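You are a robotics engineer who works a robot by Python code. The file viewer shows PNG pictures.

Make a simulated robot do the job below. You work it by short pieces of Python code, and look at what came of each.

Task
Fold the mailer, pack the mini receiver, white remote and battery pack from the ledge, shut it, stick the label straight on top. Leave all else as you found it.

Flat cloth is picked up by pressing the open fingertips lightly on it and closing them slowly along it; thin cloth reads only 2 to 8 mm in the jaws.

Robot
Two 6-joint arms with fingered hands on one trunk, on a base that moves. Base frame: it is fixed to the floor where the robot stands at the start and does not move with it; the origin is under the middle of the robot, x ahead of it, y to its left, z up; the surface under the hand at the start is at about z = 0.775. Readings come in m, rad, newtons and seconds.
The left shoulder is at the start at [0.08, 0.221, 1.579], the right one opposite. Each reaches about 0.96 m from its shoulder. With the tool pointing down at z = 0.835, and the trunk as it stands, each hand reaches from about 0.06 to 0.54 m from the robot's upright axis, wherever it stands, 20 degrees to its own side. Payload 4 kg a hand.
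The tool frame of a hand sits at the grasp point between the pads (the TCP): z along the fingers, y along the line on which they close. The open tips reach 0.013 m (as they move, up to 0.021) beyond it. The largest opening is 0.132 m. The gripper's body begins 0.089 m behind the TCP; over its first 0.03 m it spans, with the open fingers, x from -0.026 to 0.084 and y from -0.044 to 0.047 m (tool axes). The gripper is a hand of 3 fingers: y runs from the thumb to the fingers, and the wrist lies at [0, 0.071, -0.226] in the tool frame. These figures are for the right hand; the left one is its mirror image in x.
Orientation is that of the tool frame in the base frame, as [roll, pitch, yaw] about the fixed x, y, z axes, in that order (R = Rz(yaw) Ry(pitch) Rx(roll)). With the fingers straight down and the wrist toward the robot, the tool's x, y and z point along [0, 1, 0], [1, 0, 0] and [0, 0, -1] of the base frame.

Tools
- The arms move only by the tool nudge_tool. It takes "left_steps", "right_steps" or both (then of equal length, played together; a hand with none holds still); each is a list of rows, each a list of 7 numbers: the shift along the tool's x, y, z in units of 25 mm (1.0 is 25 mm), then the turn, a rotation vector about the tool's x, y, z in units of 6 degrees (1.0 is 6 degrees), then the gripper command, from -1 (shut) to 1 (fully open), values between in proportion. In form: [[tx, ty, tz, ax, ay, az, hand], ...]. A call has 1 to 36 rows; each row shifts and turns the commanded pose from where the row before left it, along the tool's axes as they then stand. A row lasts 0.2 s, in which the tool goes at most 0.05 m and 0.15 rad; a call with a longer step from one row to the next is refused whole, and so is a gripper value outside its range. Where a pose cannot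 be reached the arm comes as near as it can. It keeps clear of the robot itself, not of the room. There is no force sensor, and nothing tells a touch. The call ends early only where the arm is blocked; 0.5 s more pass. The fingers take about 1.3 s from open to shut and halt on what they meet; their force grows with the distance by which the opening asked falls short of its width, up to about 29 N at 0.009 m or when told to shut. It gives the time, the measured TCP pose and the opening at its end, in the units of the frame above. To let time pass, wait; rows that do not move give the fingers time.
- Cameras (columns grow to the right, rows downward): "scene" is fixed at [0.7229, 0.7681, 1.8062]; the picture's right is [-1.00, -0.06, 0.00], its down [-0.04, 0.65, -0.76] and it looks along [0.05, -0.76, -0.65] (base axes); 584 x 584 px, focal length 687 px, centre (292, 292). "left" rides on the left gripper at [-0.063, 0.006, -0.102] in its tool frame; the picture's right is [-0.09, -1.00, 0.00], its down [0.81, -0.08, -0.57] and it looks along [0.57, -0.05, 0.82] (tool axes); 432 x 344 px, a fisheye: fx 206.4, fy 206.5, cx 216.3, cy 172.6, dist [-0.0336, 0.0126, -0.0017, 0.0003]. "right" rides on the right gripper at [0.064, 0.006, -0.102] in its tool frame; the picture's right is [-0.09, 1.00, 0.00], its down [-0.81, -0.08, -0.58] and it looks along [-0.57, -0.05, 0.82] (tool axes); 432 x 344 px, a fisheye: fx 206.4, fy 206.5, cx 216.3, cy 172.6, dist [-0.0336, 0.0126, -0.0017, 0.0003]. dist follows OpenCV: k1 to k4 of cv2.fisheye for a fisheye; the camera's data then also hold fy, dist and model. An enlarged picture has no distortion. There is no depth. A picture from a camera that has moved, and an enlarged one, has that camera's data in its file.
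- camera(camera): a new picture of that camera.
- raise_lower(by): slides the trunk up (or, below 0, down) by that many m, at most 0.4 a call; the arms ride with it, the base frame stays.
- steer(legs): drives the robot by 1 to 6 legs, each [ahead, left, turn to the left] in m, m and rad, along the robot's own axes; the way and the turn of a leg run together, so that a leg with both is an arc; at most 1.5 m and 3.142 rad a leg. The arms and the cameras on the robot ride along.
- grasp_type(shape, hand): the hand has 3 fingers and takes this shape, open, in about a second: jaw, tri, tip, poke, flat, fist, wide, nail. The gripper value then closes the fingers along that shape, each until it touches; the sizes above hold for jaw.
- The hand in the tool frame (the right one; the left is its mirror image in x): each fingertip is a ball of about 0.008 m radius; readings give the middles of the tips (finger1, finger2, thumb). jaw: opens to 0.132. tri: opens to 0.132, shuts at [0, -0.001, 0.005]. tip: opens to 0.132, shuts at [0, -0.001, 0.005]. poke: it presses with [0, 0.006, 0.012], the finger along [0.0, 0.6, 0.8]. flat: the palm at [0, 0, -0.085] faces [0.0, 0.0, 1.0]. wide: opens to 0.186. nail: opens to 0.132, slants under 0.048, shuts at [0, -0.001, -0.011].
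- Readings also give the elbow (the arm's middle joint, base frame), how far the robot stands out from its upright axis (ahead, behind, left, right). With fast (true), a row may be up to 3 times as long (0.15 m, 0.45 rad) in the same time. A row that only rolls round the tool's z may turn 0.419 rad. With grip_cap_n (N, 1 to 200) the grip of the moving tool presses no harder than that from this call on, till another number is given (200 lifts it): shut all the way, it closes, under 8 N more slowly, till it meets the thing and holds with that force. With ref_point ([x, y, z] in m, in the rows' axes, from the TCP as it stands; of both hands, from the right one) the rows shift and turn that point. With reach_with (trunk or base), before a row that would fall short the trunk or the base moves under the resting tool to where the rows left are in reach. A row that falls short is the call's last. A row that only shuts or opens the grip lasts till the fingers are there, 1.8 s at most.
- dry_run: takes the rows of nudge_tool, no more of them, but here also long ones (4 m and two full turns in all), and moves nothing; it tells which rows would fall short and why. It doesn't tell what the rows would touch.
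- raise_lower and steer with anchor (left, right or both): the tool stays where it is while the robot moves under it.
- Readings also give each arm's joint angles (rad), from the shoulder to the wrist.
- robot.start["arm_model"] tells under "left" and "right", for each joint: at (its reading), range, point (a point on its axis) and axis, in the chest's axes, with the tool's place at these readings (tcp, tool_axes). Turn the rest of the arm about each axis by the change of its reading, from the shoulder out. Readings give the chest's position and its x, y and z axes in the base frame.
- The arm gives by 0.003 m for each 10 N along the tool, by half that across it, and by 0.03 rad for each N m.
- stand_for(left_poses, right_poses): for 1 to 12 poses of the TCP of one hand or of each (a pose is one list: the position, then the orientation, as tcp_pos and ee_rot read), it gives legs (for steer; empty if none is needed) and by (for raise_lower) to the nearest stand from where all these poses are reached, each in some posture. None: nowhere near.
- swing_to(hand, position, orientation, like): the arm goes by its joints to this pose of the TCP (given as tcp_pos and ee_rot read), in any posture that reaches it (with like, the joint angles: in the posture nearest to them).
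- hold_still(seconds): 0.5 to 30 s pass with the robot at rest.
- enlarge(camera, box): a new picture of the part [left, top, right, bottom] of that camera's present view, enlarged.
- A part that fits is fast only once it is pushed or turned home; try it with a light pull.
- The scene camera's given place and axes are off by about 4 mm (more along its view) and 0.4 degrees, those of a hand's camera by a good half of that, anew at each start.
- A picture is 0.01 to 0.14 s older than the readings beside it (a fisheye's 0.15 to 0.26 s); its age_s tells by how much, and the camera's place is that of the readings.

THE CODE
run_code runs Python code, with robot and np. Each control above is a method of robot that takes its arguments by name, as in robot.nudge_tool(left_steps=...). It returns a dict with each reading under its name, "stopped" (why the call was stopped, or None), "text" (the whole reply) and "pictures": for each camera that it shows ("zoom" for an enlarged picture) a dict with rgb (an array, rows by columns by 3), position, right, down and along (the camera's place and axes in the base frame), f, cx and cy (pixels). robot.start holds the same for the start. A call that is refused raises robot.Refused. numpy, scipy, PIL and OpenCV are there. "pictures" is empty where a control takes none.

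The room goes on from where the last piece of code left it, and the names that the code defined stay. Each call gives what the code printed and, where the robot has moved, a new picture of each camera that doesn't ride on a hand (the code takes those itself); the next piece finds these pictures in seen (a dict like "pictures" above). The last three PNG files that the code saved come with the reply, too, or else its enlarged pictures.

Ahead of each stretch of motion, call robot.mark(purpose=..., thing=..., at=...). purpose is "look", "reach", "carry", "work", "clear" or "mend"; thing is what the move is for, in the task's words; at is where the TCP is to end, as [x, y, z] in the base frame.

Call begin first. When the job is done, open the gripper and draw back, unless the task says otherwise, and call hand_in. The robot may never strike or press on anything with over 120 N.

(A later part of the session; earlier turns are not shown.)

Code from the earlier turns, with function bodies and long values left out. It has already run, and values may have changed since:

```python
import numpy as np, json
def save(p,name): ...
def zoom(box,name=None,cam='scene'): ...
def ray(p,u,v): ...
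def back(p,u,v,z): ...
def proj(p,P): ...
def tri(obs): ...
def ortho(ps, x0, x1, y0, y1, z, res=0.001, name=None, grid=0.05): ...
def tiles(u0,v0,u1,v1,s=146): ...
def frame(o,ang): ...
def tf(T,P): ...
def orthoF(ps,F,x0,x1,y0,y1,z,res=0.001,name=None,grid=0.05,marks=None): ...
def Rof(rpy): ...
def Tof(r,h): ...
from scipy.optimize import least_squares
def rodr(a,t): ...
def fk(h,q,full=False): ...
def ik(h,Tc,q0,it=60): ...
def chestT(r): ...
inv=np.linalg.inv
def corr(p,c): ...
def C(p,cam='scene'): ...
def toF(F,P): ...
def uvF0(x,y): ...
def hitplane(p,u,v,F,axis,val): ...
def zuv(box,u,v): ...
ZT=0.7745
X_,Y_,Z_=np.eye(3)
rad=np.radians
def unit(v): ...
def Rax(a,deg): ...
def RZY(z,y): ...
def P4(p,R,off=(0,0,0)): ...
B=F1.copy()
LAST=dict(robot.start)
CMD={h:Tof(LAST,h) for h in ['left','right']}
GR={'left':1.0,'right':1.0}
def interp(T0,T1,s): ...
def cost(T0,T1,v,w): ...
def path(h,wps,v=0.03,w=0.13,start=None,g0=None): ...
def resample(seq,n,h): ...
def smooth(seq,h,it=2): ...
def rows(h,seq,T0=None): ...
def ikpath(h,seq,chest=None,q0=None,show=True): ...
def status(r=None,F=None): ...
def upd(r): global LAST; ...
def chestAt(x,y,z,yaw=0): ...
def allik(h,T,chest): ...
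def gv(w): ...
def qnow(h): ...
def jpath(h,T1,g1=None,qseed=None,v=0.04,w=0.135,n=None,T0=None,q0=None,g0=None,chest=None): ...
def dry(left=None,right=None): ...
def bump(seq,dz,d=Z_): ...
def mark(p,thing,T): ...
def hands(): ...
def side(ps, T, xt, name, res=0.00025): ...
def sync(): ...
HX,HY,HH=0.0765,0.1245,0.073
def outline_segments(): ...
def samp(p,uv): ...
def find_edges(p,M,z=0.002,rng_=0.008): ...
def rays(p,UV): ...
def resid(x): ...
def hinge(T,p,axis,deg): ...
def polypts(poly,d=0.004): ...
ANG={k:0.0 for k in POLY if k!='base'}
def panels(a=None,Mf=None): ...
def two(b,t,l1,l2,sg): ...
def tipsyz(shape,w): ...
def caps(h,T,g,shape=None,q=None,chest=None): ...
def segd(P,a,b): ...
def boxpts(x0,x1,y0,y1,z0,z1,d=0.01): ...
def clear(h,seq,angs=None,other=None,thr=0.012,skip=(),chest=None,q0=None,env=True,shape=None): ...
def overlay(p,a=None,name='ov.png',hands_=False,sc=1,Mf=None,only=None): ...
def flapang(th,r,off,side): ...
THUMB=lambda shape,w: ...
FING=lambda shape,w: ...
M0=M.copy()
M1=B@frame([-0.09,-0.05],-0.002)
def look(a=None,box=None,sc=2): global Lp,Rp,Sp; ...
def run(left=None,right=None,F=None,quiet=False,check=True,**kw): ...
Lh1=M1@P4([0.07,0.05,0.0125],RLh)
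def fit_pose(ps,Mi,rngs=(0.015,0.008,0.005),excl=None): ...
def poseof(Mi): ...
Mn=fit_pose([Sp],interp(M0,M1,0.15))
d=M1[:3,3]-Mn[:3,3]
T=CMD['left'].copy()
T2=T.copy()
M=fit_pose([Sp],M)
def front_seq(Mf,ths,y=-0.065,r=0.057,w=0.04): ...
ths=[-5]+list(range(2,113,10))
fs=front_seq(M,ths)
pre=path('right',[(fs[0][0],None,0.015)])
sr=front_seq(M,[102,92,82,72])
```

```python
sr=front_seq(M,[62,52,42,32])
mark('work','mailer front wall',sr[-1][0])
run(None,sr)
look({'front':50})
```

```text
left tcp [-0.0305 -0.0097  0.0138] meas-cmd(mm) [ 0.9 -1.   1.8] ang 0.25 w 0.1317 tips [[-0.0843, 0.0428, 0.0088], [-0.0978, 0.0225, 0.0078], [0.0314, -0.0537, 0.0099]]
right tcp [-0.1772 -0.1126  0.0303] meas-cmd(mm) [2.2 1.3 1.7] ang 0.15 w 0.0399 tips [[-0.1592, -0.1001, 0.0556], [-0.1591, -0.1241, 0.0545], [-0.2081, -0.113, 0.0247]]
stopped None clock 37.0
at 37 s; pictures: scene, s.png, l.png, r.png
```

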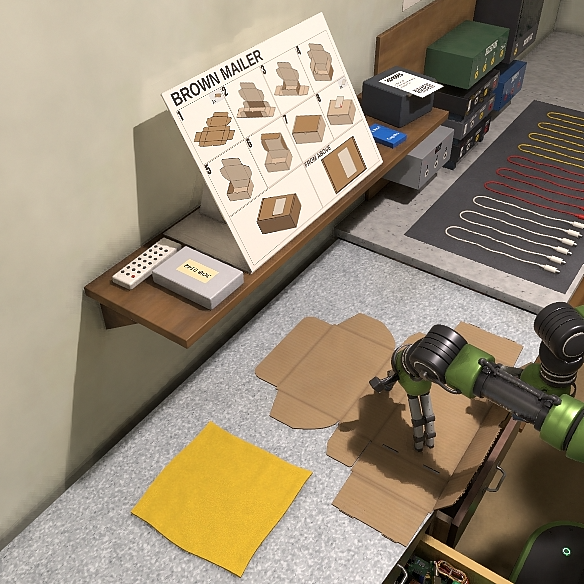

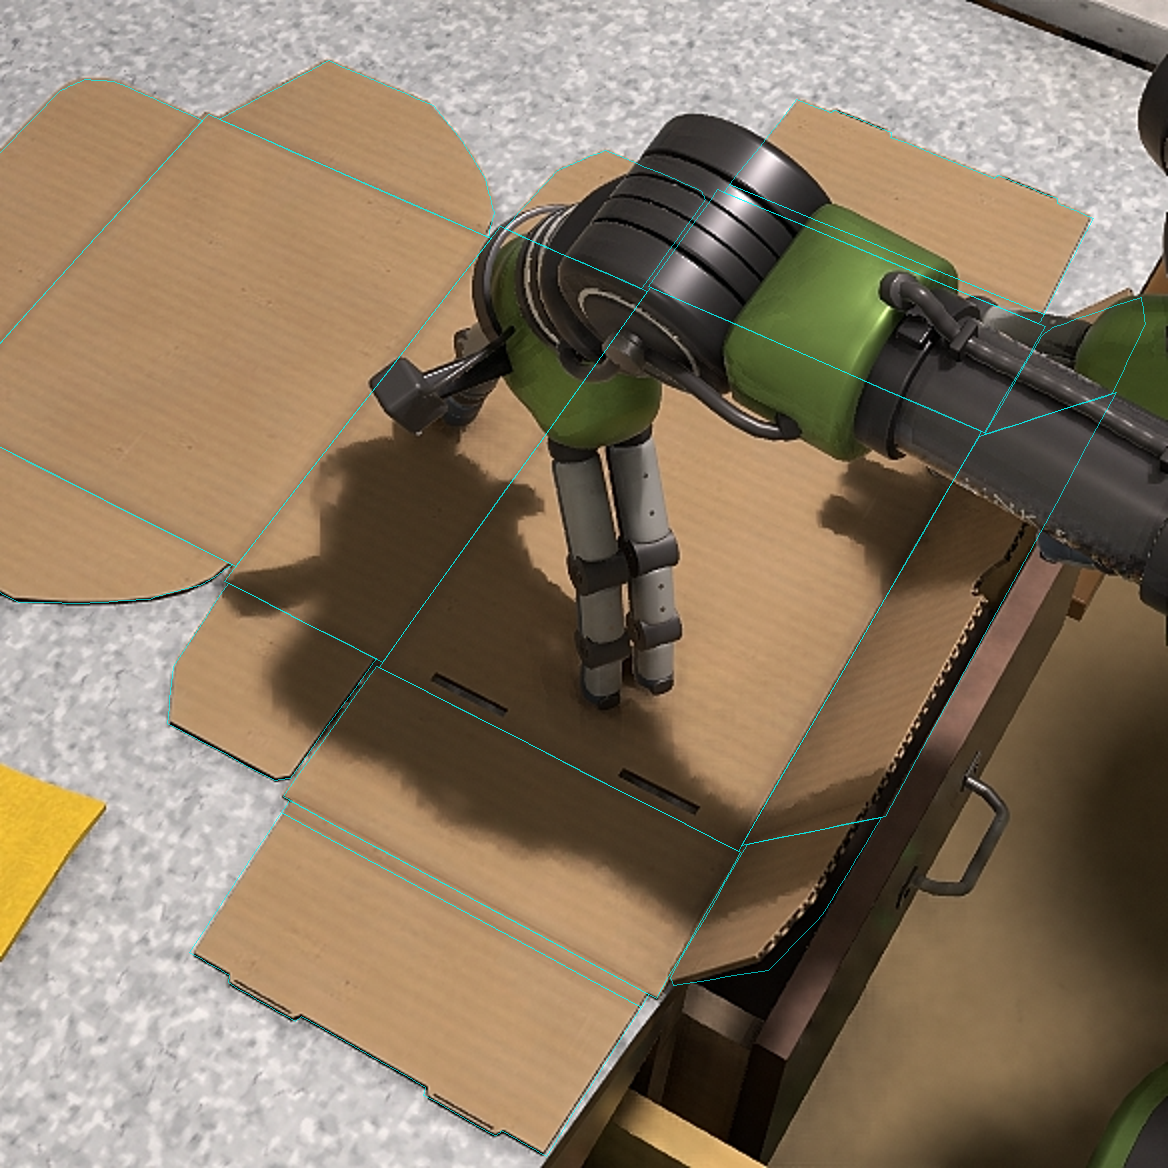

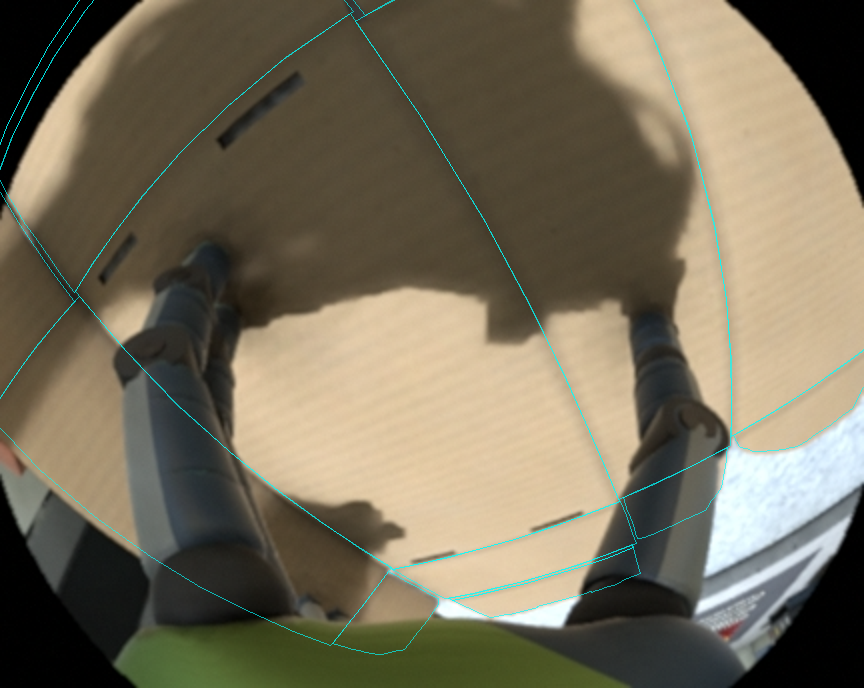

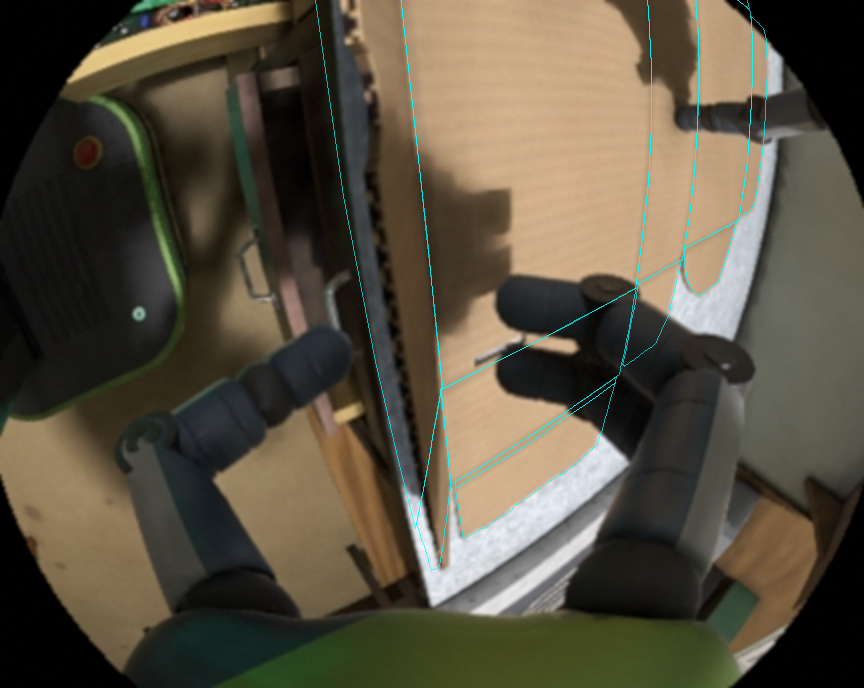

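```python
sync()
T=CMD['left'].copy();T[:3,:3]=Lh1[:3,:3]
def sh(T,d,F=None):
    T=T.copy();T[:3,3]+=(B if F is None else F)[:3,:3]@np.asarray(d,float);return T
def setz(T,z):
    T=T.copy();T[2,3]=ZT+z;return T
Lb=sh(T,[0.045,0,0])
sl=path('left',[(setz(sh(T,[0.008,0,0]),0.024),None),(setz(Lb,0.024),None,0.02),(setz(Lb,0.0115),None,0.007),(setz(Lb,0.0115),None)])
ths=[42,50]+[50]*(len(sl)-2)+list(range(60,141,10))+[146,148,148,148,148]+[136,122,108,94,82,72]
sr=front_seq(M,ths)
clear('right',sr,[{'front':max(t,57)} for t in ths],other=sl,thr=0.02)
clear('left',sl[-1:],{'front':150},thr=0.03)
mark('work','mailer front wall',sr[-8][0])
run(sl,sr)
look({'front':90})
```

```text
right 26 rows; max err 0.0000 margins [1.05 1.03 0.82 2.69 0.11 2.19] maxstep 0.06 q_end [-0.75 -0.06  0.    1.74  0.14 -1.83  0.76]
  ttip-front 2@25; t2-front 15@6
left 1 rows; max err 0.0000 margins [1.75 1.27 1.18 2.47 1.1  0.5 ] maxstep 0.00 q_end [-0.12  0.12  0.    1.39  0.39 -0.91  2.51]
  ftip-base -2@0; ttip-lid -2@0; ftip-table -2@0; ttip-table -1@0; ttip-back 3@0; f2-base 14@0; f2-table 15@0; t2-lid 18@0; t2-back 19@0; t2-table 19@0; ftip-back 25@0; f2-back 25@0; ftip-outL 27@0
left tcp [ 0.0071 -0.0103  0.014 ] meas-cmd(mm) [-7.4 -0.6  2.5] ang 0.68 w 0.1318 tips [[-0.0481, 0.0422, 0.0091], [-0.0617, 0.0225, 0.0099], [0.0694, -0.0532, 0.0099]]
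right tcp [-0.1554 -0.1146  0.056 ] meas-cmd(mm) [-3.  -1.1  0.2] ang 0.13 w 0.0399 tips [[-0.1359, -0.1021, 0.0801], [-0.1358, -0.1261, 0.079], [-0.1866, -0.115, 0.0523]]
stopped None clock 42.8
at 43 s; pictures: scene, s.png, l.png, r.png
```

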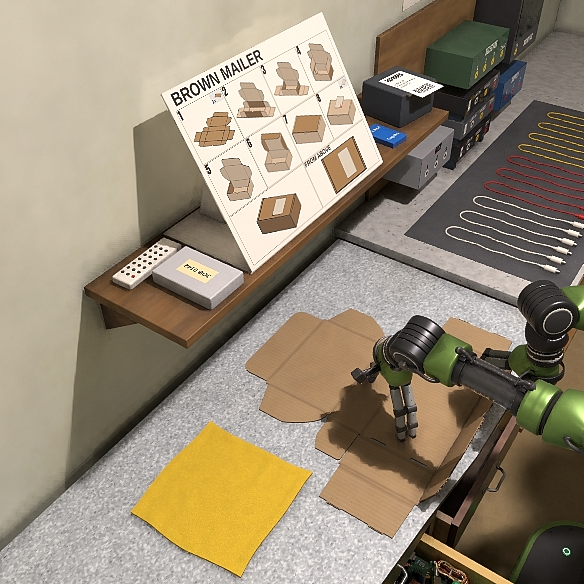

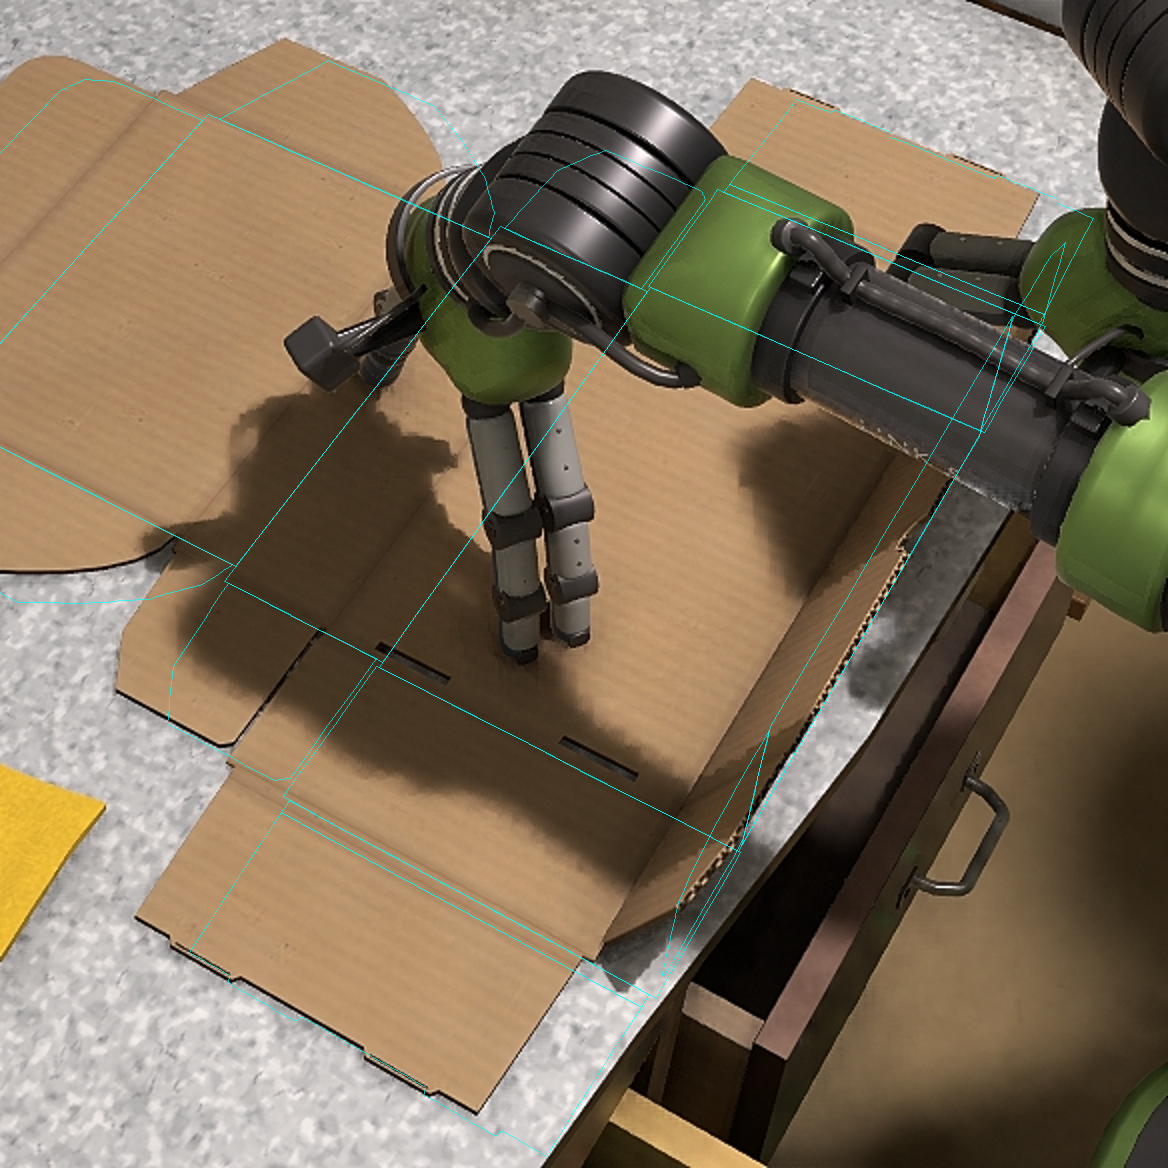

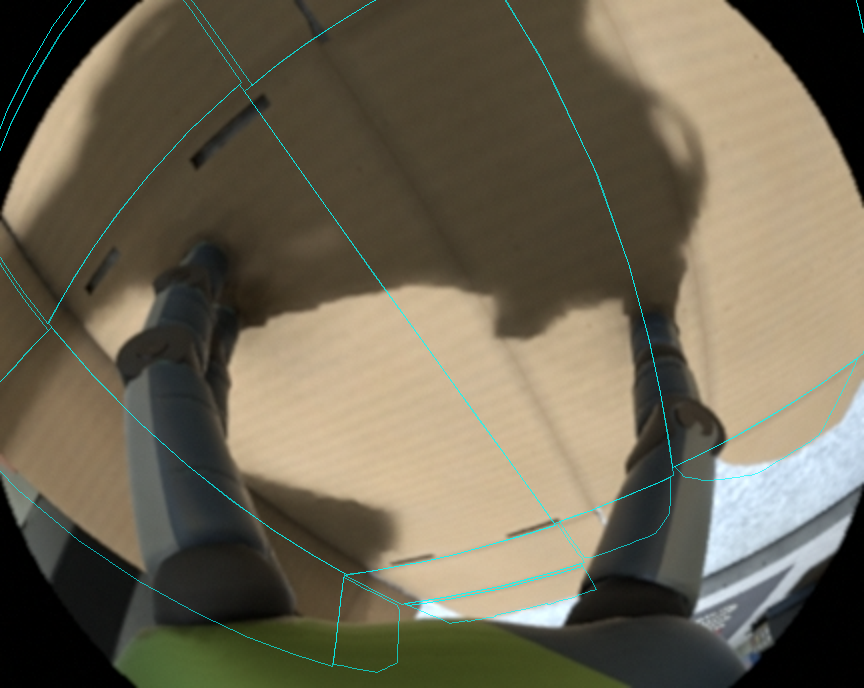

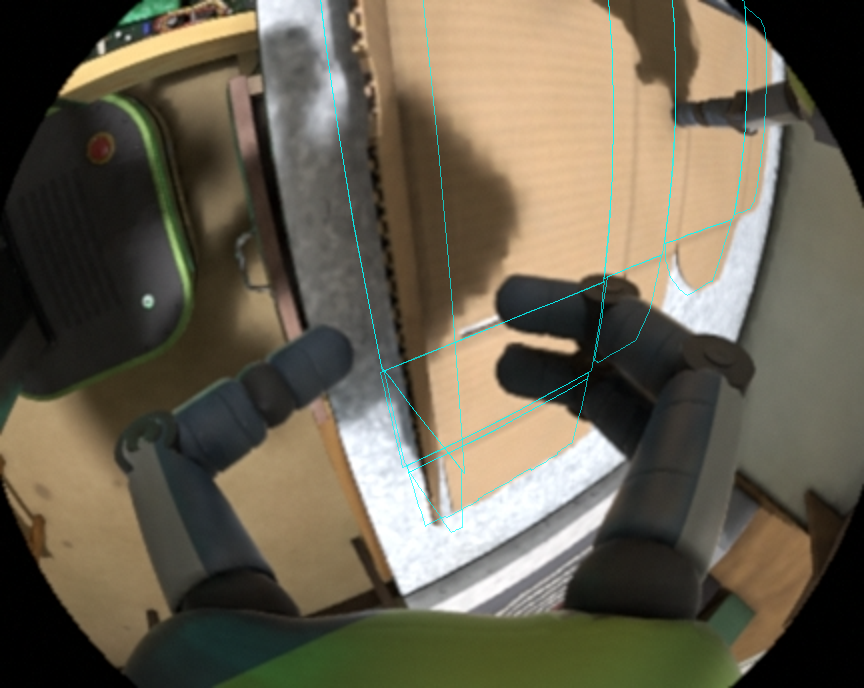

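```python
print(LAST['text'])
M=fit_pose([Sp],sh(M,[0.025,0,0]),excl=lambda q:q[0]<-0.078)
overlay(Sp,{'front':70},'s.png',sc=2);overlay(Rp,{'front':70},'r.png',sc=2)
```

```text
clock: 42.8
left_tcp_pos: [0.6027, -0.1096, 0.7885]
left_ee_rot: [3.137, -0.007, -2.718]
left_gripper_width: 0.1318
left_shape: jaw
left_fingertips: [[-0.0119, 0.0752, 0.0052], [0.0121, 0.0752, 0.0045], [-0.0002, -0.0757, 0.0038]]
left_joint angles: [-0.127, 0.094, 0.0, 1.424, 0.38, -0.92, 2.534]
left_elbow: [0.3121, 0.1678, 1.0693]
right_tcp_pos: [0.4097, -0.115, 0.8305]
right_ee_rot: [2.639, 0.002, 1.04]
right_gripper_width: 0.0399
right_shape: nail
right_fingertips: [[0.0122, 0.0289, -0.0117], [-0.0118, 0.0281, -0.0108], [0.0, -0.0291, -0.0118]]
right_joint angles: [-0.757, -0.073, 0.0, 1.754, 0.138, -1.827, 0.766]
right_elbow: [0.0363, -0.1626, 1.0653]
left joints allow a turn about the tool's z of: [5.76, -0.175]
right joints allow a turn about the tool's z of: [1.92, -0.698]
trunk travel left (down, up): [-0.691, 0.149]
robot x, y, heading: [0.0707, 0.0638, -0.549]
stands out: [0.621, 0.29, 0.3, 0.323]
chest position: [0.0693, 0.0664, 1.4398]
chest axes: [[0.8536, -0.5209, 0.0021], [0.5209, 0.8536, 0.0005], [-0.002, 0.0007, 1.0]]
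fit n 42 rms 0.67 (array([-0.0567, -0.0488,  0.001 ]), np.float64(0.66))
at 43 s; pictures: s.png, r.png
```

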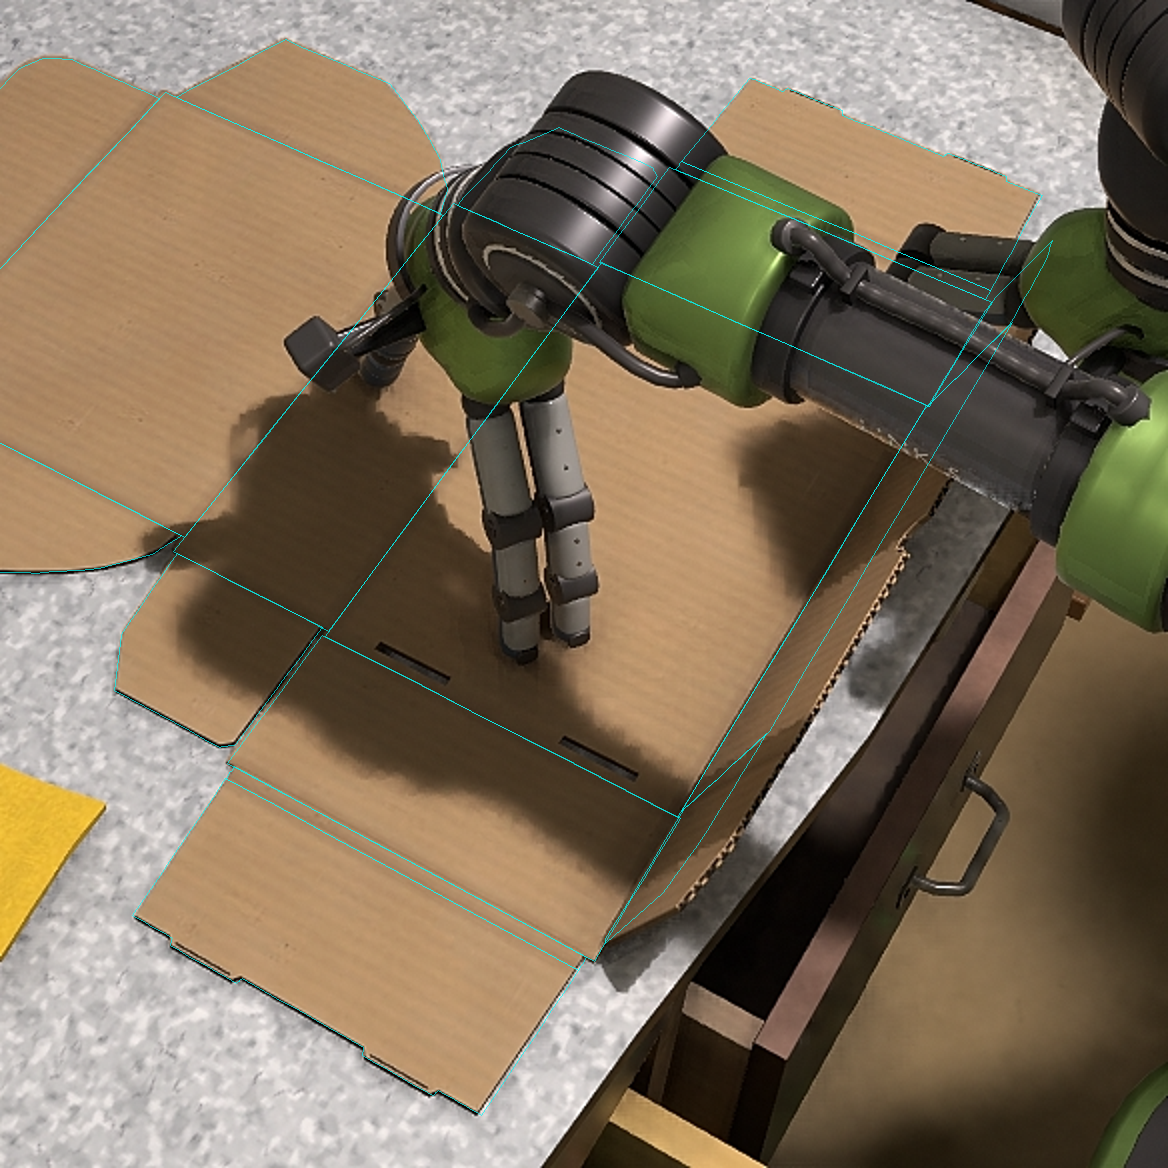

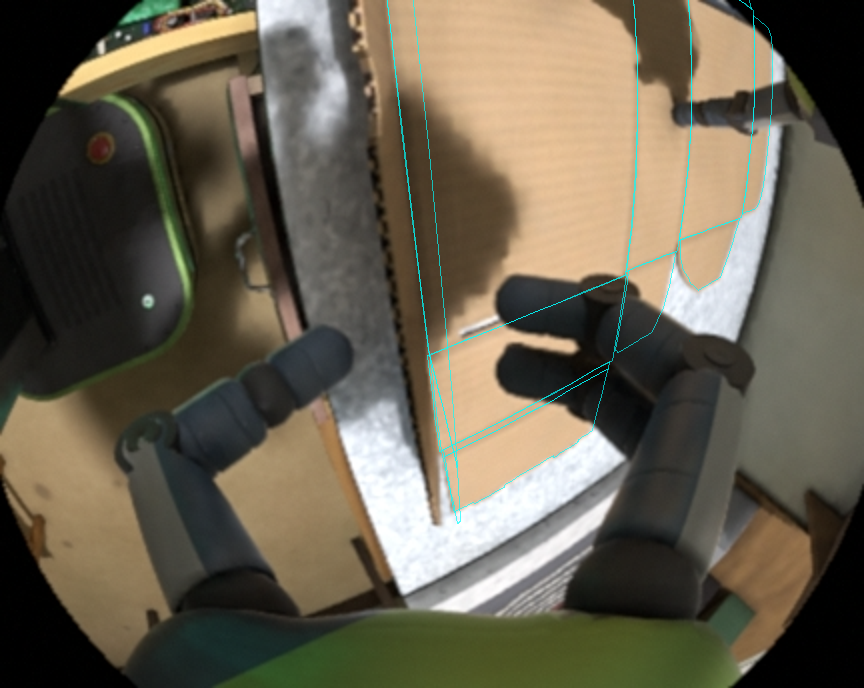

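```python
LOG=[]
def run(left=None,right=None,F=None,quiet=False,check=True,**kw):
    S={h:list(s) for h,s in (('left',left),('right',right)) if s}
    n=max(len(s) for s in S.values())
    for h in S:
        S[h]+= [S[h][-1]]*(n-len(S[h]))
        if check:
            Q,E=ikpath(h,S[h],show=False)
            if E.max()>0.003: raise RuntimeError('%s not reachable at row %d: %.4f q=%s'%(h,E.argmax(),E.max(),Q[E.argmax()]))
        rr=np.array(rows(h,S[h]))
        if np.linalg.norm(rr[:,:3],axis=1).max()>2 or np.linalg.norm(rr[:,3:6],axis=1).max()>1.43: raise RuntimeError('step too long %s %s %s'%(h,np.linalg.norm(rr[:,:3],axis=1).round(1),np.linalg.norm(rr[:,3:6],axis=1).round(1)))
    k=int(np.ceil(n/36));m=int(np.ceil(n/k))
    for i in range(0,n,m):
        a={h+'_steps':rows(h,S[h][i:i+m]) for h in S}   # a call goes on from the commanded pose
        r=upd(robot.nudge_tool(**a,**kw))
        for h in S: CMD[h],GR[h]=S[h][i:i+m][-1]
        LOG.append(({h:CMD[h].copy() for h in CMD},dict(r)))
        extra=[l for l in r['text'].split('\n') if not any(l.startswith(k_) for k_ in ('clock','left_','right_','trunk travel','robot x','stands','chest','left joints allow','right joints allow'))]
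        if extra: print('NOTE',extra)
        if r['stopped'] or 'out of reach' in r['text']:
            print('STOPPED',r['stopped']);status(F=F)
            for h in S: CMD[h]=Tof(r,h)
            raise RuntimeError('stopped')
    if not quiet: status(F=F);print('chest tilt',np.array(r['chest axes'])[:2,2])
    return r
def resync(h,gain=1.0): CMD[h]=interp(CMD[h],Tof(LAST,h),gain)
def wall_angle(p,uvs,Mf,panel,x,key=None,a0=60,extra=None):
    key=key or panel
    def f(a):
        T=panels({**(extra or {}),key:a[0]},Mf)[panel];A=proj(p,tf(T,[[x,-0.1,0],[x,0.1,0]]));t=unit(A[1]-A[0])
        return [(np.array(uv)-A[0])@np.array([-t[1],t[0]]) for uv in uvs]
    return least_squares(f,[a0]).x[0]
Mold=B@frame([-0.0818,-0.0476],rad(0.75));Mold[2,3]+=0.001
print(wall_angle(Sp,np.array([(871,812),(900,757),(960,640)])/2,Mold,'front',-0.1495),wall_angle(Sp,np.array([(770,797),(800,748),(890,580)])/2,M,'front',-0.1495))
T=CMD['left'].copy()
mark('reach','mailer',sh(T,[0.04,0,0.0]))
run(path('left',[(sh(T,[0,0,0.024]),None,0.012),(sh(T,[0.04,0,0.03]),None,0.02)]))
```

```text
55.09180534814301 61.01559988160319
left tcp [ 0.048  -0.0099  0.0289] meas-cmd(mm) [ -6.5  -0.2 -12.6] ang 0.94 w 0.1318 tips [[-0.0046, 0.042, 0.0231], [-0.0194, 0.0224, 0.023], [0.1099, -0.0525, 0.0261]]
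right tcp [-0.1538 -0.1141  0.0551] meas-cmd(mm) [-1.4 -0.6 -0.7] ang 0.18 w 0.0399 tips [[-0.1342, -0.1017, 0.0792], [-0.1342, -0.1257, 0.0781], [-0.185, -0.1145, 0.0515]]
stopped None clock 45.3
chest tilt [-0.0019 -0.0003]
at 45 s; pictures: scene
```

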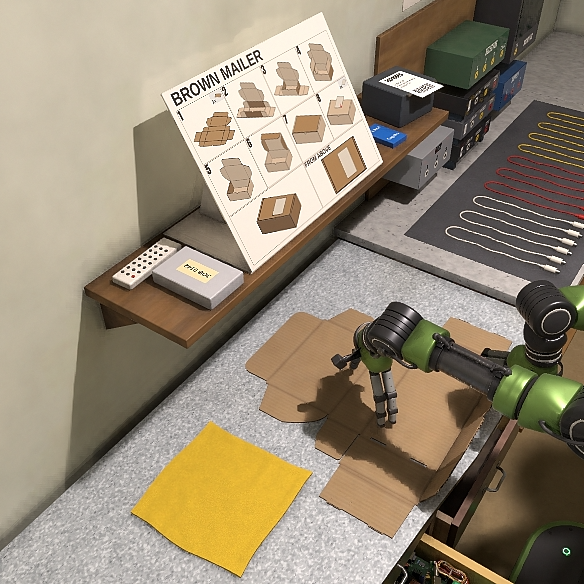

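```python
resync('left');resync('right',0.5)
T=CMD['left'].copy();T[:3,:3]=Lh1[:3,:3]
sl=path('left',[(setz(T,0.0108),None,0.007)])
ths=[52,54,56,60]+list(range(70,161,10))+[166,170]+[171]*5+[150,130,110,92,78,66]
sr=front_seq(M,ths)
sr=[(interp(CMD['right'],sr[0][0],0.6),sr[0][1])]+sr[1:]
clear('right',sr,[{'front':max(t,61)} for t in ths],other=sl,thr=0.02)
clear('left',sl[-1:],{'front':175},thr=0.03)
mark('work','mailer front wall',sr[-8][0])
run(sl,sr)
look({'front':84})
```

```text
right 27 rows; max err 0.0000 margins [1.12 1.09 0.84 2.7  0.11 2.25] maxstep 0.10 q_end [-0.72 -0.03  0.    1.7   0.12 -1.81  0.72]
  ttip-front 2@26; ttip-base 10@16; ttip-table 11@16; t2-front 12@16; t2-base 17@16; t2-table 18@16
left 1 rows; max err 0.0000 margins [1.75 1.36 1.23 2.46 1.12 0.52] maxstep 0.00 q_end [-0.11  0.21  0.    1.27  0.41 -0.89  2.48]
  ftip-base -3@0; ftip-table -2@0; ttip-lid -2@0; ttip-table -1@0; ttip-back 10@0; f2-base 13@0; f2-table 14@0; ftip-back 17@0; t2-lid 18@0; t2-table 19@0; f2-back 19@0; t2-back 21@0; ftip-outL 26@0
left tcp [ 0.0472 -0.011   0.0137] meas-cmd(mm) [-0.8 -1.   2.9] ang 0.34 w 0.1312 tips [[-0.0069, 0.0406, 0.009], [-0.0202, 0.0214, 0.0088], [0.109, -0.0544, 0.0103]]
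right tcp [-0.1316 -0.116   0.0535] meas-cmd(mm) [ 1.1 -1.4  0.4] ang 0.12 w 0.0401 tips [[-0.1123, -0.1035, 0.0779], [-0.1123, -0.1275, 0.0767], [-0.1627, -0.1164, 0.0495]]
stopped None clock 51.3
chest tilt [-0.001  0.   ]
at 51 s; pictures: scene, s.png, l.png, r.png
```

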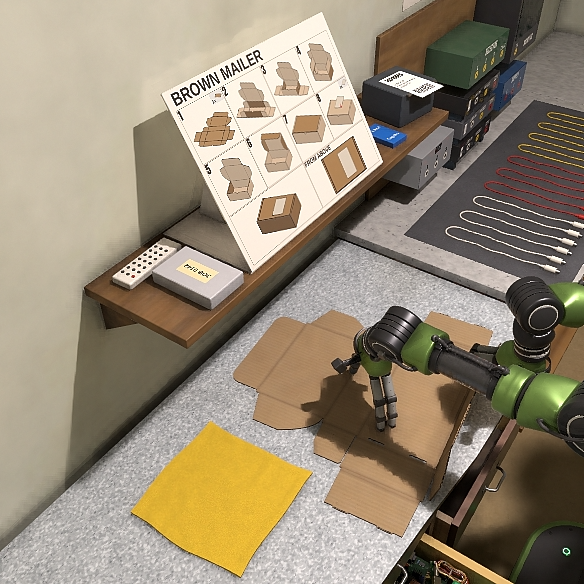

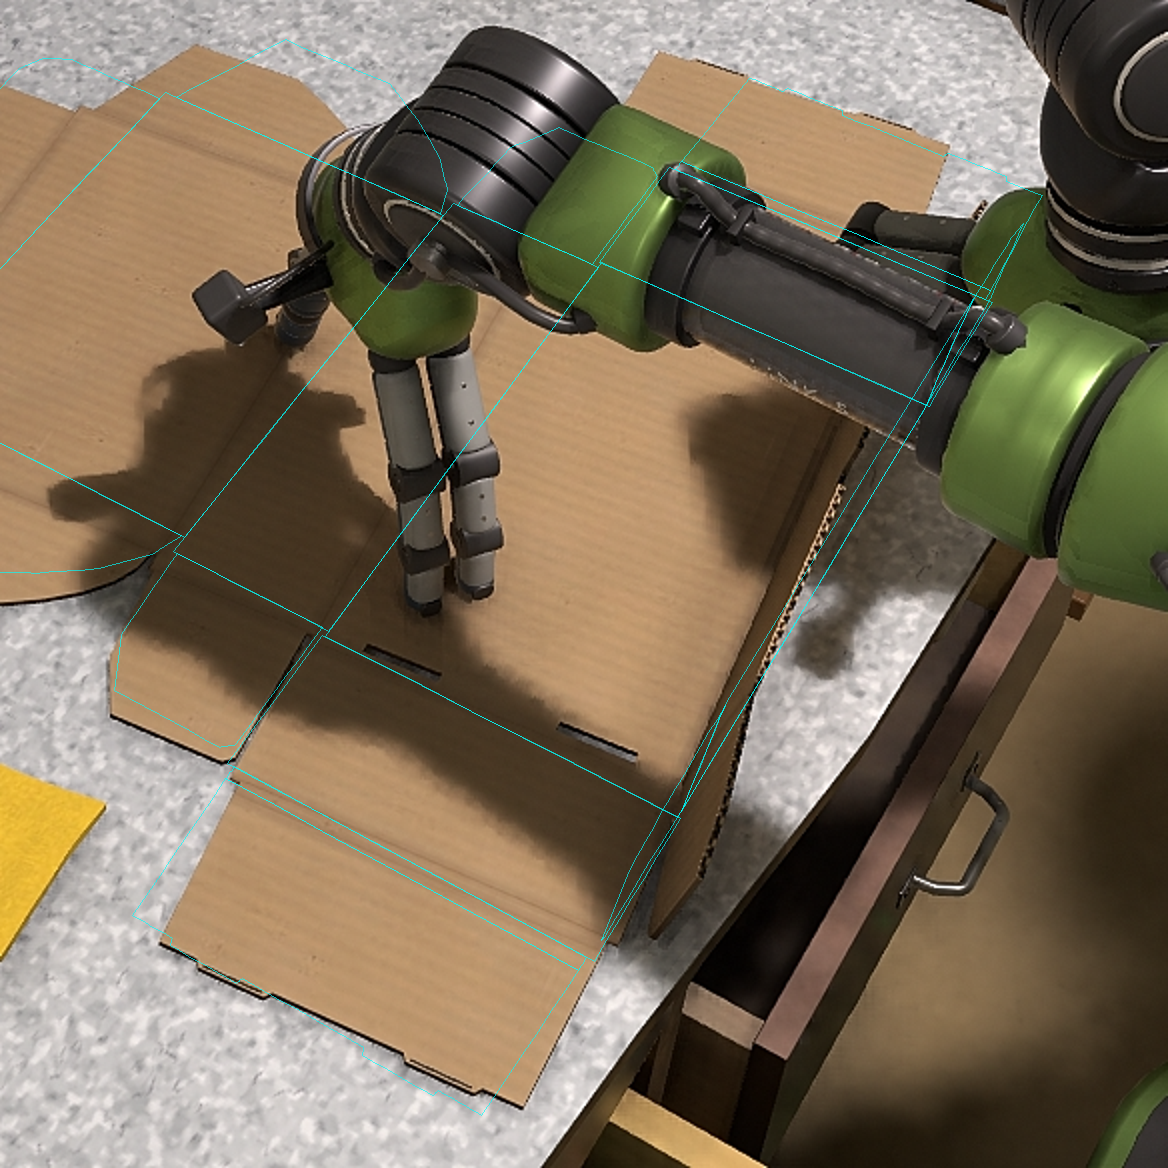

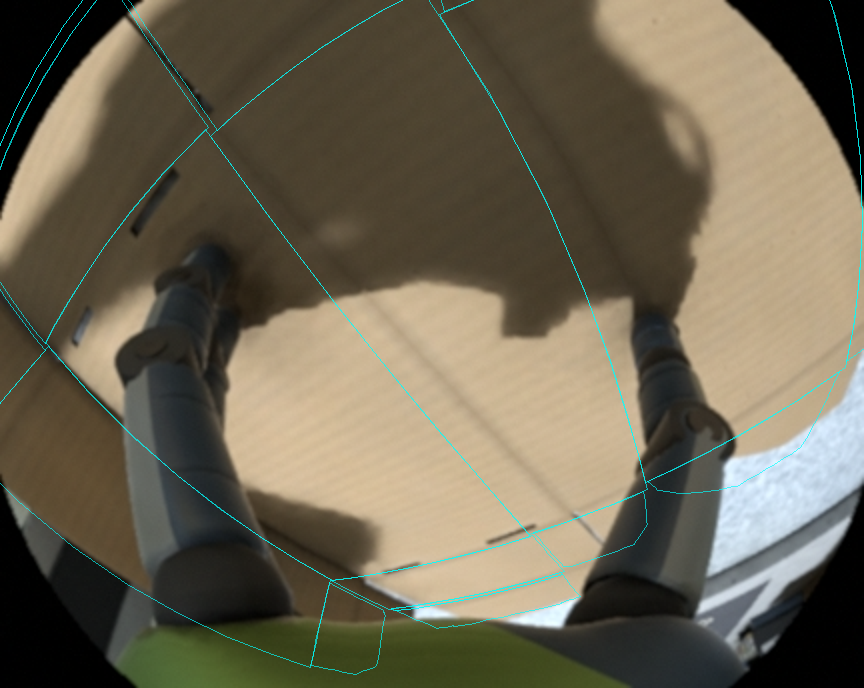

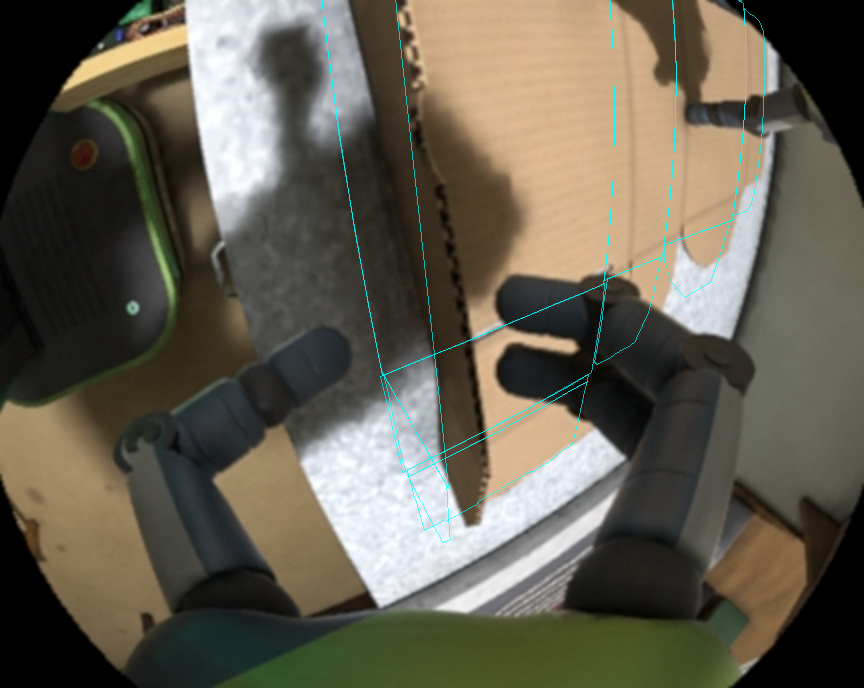

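```python
Mprev=M.copy()
Mi=M@frame([0.015,0.004],rad(7))
M=fit_pose([Sp],Mi,rngs=(0.02,0.012,0.008,0.005),excl=lambda q:q[0]<-0.078)
a=wall_angle(Sp,np.array([(735,755),(765,668),(835,505)])/2,M,'front',-0.1495);print(a)
tip=toF(M,tf(front_seq(Mprev,[171])[0][0],THUMB('nail',0.04)));print(tip, np.degrees(np.arctan2(tip[2],-(tip[0]+HX))+np.arcsin(0.011/np.hypot(tip[2],tip[0]+HX))))
overlay(Sp,{'front':a},'s.png',sc=2);overlay(Rp,{'front':a},'r.png',sc=2)
```

```text
fit n 43 rms 0.68 (array([-0.0404, -0.0503,  0.001 ]), np.float64(6.78))
75.33612376246286
[-0.0445 -0.0588  0.0183] 167.58861455696265
at 51 s; pictures: s.png, r.png
```

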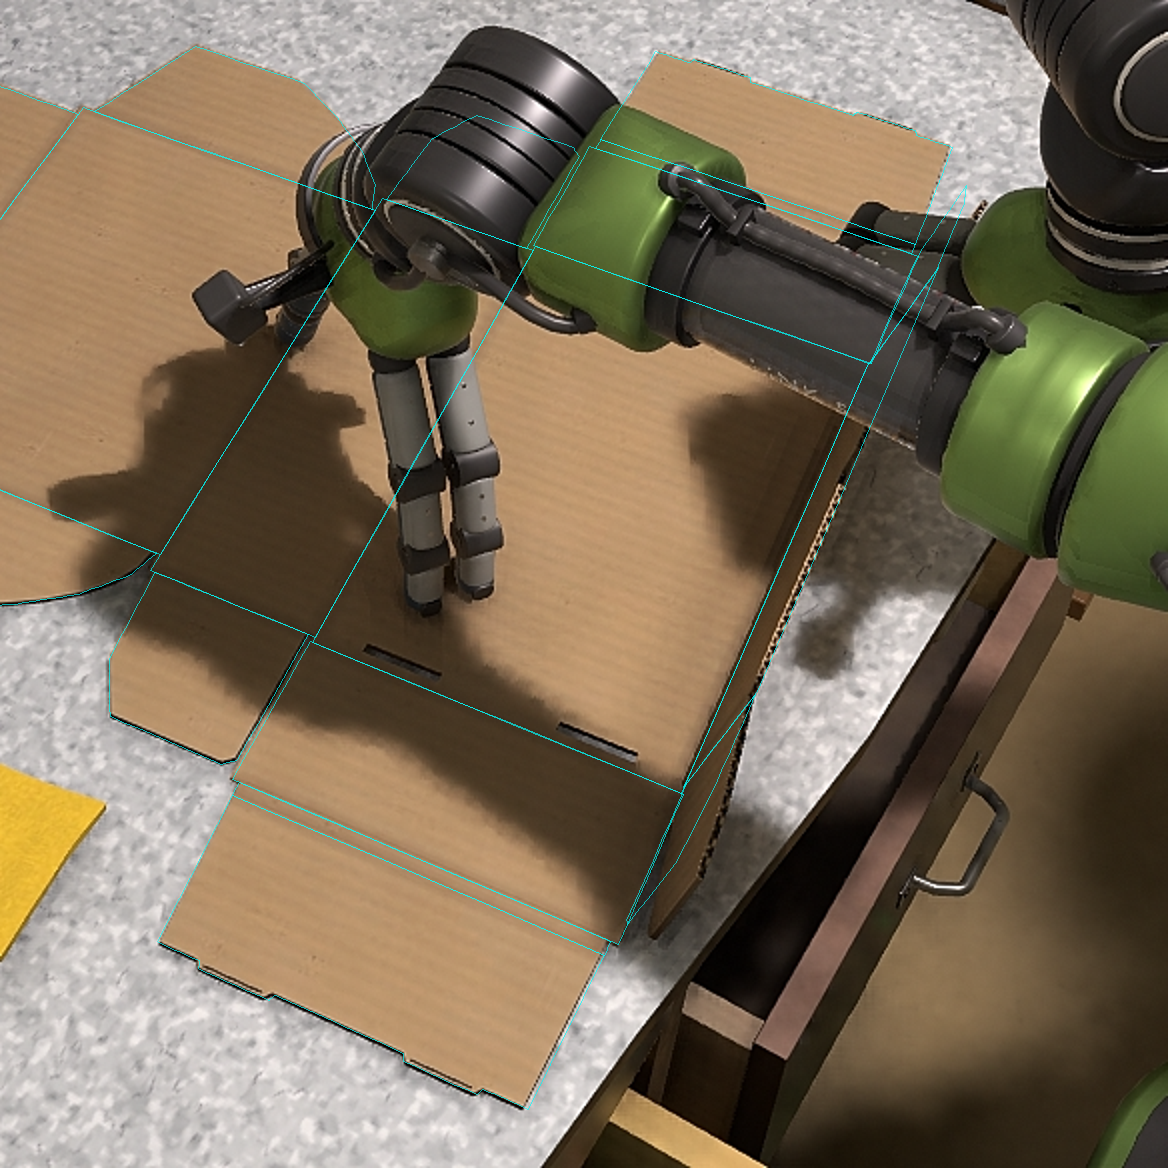

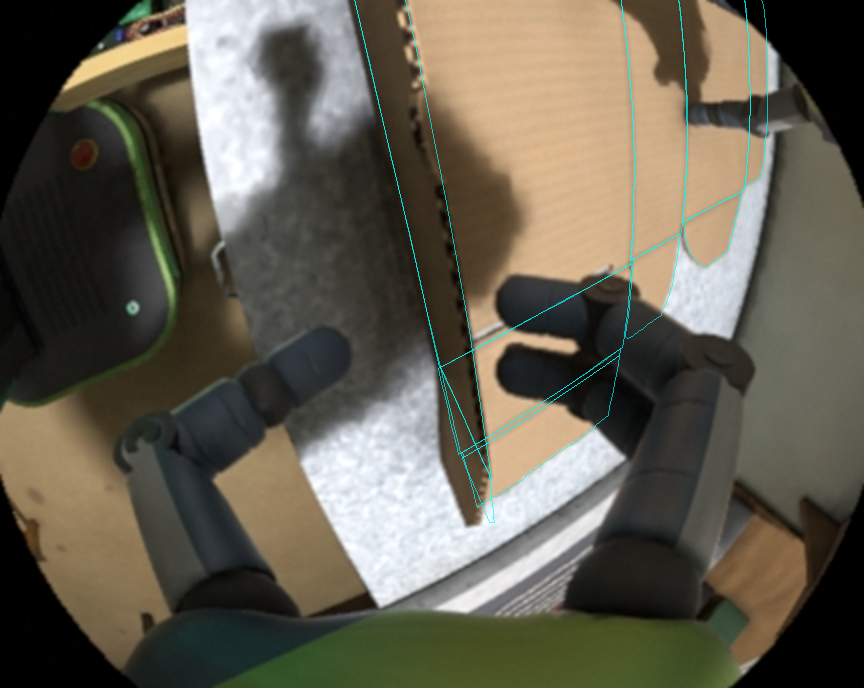

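```python
ANG.update(front=75,feL=-12,feR=-10)
Mcur=M.copy()
M2=B@frame([-0.085,-0.05],0);M2[2,3]+=0.001
M=M2
RFO=RZY(-Z_,-Y_)    # right hand, fingers outside
def RhandO(t,roll=0): return Rax(Y_,-roll)@Rax(X_,t)@RFO
def hook_seq(Mf,phis,x=0.235,w=0.04,push=0.0):
    out=[]
    for ph in phis:
        t=np.interp(ph,[0,65],[12,25])
        out.append((Mf@P4([x,-0.1125-(0.064-push)*np.cos(rad(ph))-0.005,0.0095+0.064*np.sin(rad(ph))],RhandO(t),FING('nail',w)),gv(w)))
    return out
def back_seq(Mf,ths,w=0.09):
    out=[]
    for th in ths:
        rho=np.interp(th,[12,40],[0.088,0.070]);s_,z=flapang(th,rho,0.0095,0)
        roll=np.interp(th,[12,60,116],[0,40,72]);t=np.interp(th,[12,60],[55,55])
        out.append((Mf@P4([HX+s_,-0.098,z],RhandO(t,roll),FING('nail',w)+[-0.012,0,0]),gv(w)))
    return out
RLo=Rax(X_,2.4)@Rax(Y_,-32)@RZY(-Z_,Y_)
Lfloor=M2@P4([-0.005,-0.01,0.009],RLo,THUMB('jaw',0.132))
print(toF(M2,tf(Lfloor,[[0.012,0.074,0.005],[-0.012,0.074,0.005],[0,-0.075,0.004]])))
for zc in (1.33,1.28):
    ch=chestT(LAST);ch[2,3]=zc;print(zc)
    phis=list(range(0,66,8))
    Q=clear('right',hook_seq(M2,phis),[{'dustR':p_} for p_ in phis],chest=ch,q0=[0,0.7,0,0.8,0.9,-1.5,1.5],thr=0.025)
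    ths=list(range(12,117,8))
    Q=clear('right',back_seq(M2,ths),[{'back':t,'dustR':31} for t in ths],chest=ch,q0=Q[-1],other=(Lfloor,1.0),thr=0.015)
    clear('left',[(Lfloor,1.0)],{'back':116},chest=ch,thr=0.02)
M=Mcur
```

```text
[[-0.0148  0.1397  0.0083]
 [ 0.0055  0.1391  0.021 ]
 [-0.0052 -0.0095  0.0093]]
1.33
right 9 rows; max err 0.0000 margins [1.8  1.42 0.62 1.73 0.5  1.44] maxstep 0.04 q_end [-0.06  0.7   0.    0.83  1.13 -1.5   1.56]
  ftip-table 2@0; ftip-dustR 3@0; f2-table 5@0; ttip-dustR 14@0; ttip-table 15@0; f2-dustR 15@8; ttip-lid 18@0
right 14 rows; max err 0.0000 margins [1.83 1.01 0.67 1.2  0.39 1.72] maxstep 0.22 q_end [-0.04 -0.14  0.    1.64  1.59 -1.62  0.24]
  cam-dustR -16@10; f1-dustR -10@4; palm-dustR -10@13; f2-back -9@4; f2-dustR -8@0; ftip-back -7@4; f2-lid -7@1; ftip-lid -7@1; ftip-dustR -7@0; brk-dustR -6@10; f2-beR -6@4; ftip-beR -1@4; ftip-table 2@0; palm2-dustR 4@13; f1-beR 7@4; f2-table 10@0
left 1 rows; max err 0.0000 margins [1.85 0.79 0.47 2.17 0.74 1.68] maxstep 0.00 q_end [-0.02 -0.36  0.    2.1   0.69 -1.26  1.32]
  cam-lid -8@0; ftip-outL 0@0; ttip-base 1@0; ftip-table 1@0; brk-lid 2@0; ttip-table 2@0; ftip-base 9@0; f2-outL 14@0; f2-base 14@0; f2-table 14@0; t2-base 18@0; t2-table 19@0; palm-front 20@0
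1.28
right 9 rows; max err 0.0000 margins [1.8  1.47 0.85 1.74 0.43 1.3 ] maxstep 0.03 q_end [-0.06  0.69  0.    1.    1.13 -1.57  1.7 ]
  ftip-table 2@0; ftip-dustR 3@0; f2-table 5@0; ttip-dustR 14@0; ttip-table 15@0; f2-dustR 15@8; ttip-lid 18@0
right 14 rows; max err 0.0000 margins [1.83 0.99 0.77 1.2  0.39 1.53] maxstep 0.16 q_end [-0.04 -0.16  0.    1.8   1.6  -1.62  0.39]
  cam-dustR -16@10; f1-dustR -10@4; palm-dustR -10@13; f2-back -9@4; f2-dustR -8@0; ftip-back -7@4; f2-lid -7@1; ftip-lid -7@1; ftip-dustR -7@0; brk-dustR -6@10; f2-beR -6@4; ftip-beR -1@4; ftip-table 2@0; palm2-dustR 4@13; f1-beR 7@4; f2-table 10@0
left 1 rows; max err 0.0000 margins [1.85 0.81 0.34 2.2  0.62 1.58] maxstep 0.00 q_end [-0.02 -0.34  0.    2.23  0.67 -1.38  1.42]
  cam-lid -8@0; ftip-outL 0@0; ttip-base 1@0; ftip-table 1@0; brk-lid 2@0; ttip-table 2@0; ftip-base 9@0; f2-outL 14@0; f2-base 14@0; f2-table 14@0; t2-base 18@0; t2-table 19@0; palm-front 20@0
at 51 s; pictures: none, as the robot has not moved
```

```python
Tup=M@P4([-0.135,-0.075,0.10],Rax(Y_,-30)@RZY(-Z_,X_),THUMB('nail',0.04))
s1=path('right',[(Tup,None,0.02)])
Rhov=M2@P4([0.12,-0.215,0.165],RhandO(12),FING('nail',0.04))
Q,_=ikpath('right',s1)
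s2=jpath('right',Rhov,None,[0,0.4,0,1.0,0.9,-1.5,1.5],T0=Tup,q0=Q[-1])
sr=smooth(s1+bump(s2,0.01),'right',1)
T=setz(CMD['left'],0.0075);D=M2@inv(Mcur);T2=D@T
sl=path('left',[(T,None),(T,None),(T,None),(T,None),(T2,None,0.007)])
clear('right',sr,other=sl,thr=0.02)
mark('carry','mailer',T2)
run(sl,sr)
M=M2.copy();look()
M=fit_pose([Sp],M,excl=lambda q:q[0]<-0.078)
```

```text
right 3 rows; max err 0.0000 margins [1.16 1.08 0.67 2.75 0.04 2.32] maxstep 0.07 q_end [-0.67 -0.08  0.    1.9   0.1  -1.97  0.58]
right 17 rows; max err 0.0000 margins [1.16 1.09 0.69 1.94 0.05 1.23] maxstep 0.09 q_end [-0.02  0.32  0.    1.49  0.92 -1.71  1.77]
  ftip-front 18@0
left tcp [ 0.0142 -0.0216  0.013 ] meas-cmd(mm) [ 6.8 -1.3  5.5] ang 0.42 w 0.1312 tips [[-0.0336, 0.0372, 0.0084], [-0.0498, 0.0202, 0.008], [0.0707, -0.0713, 0.0088]]
right tcp [ 0.0345 -0.2334  0.1613] meas-cmd(mm) [-0.5  1.8  0.7] ang 0.34 w 0.0398 tips [[0.0466, -0.2642, 0.1666], [0.0226, -0.2632, 0.1658], [0.0345, -0.2075, 0.179]]
stopped None clock 55.2
chest tilt [-0.0019  0.0004]
fit n 17 rms 0.94 (array([-0.0599, -0.0522,  0.001 ]), np.float64(5.39))
at 55 s; pictures: scene, s.png, l.png, r.png
```

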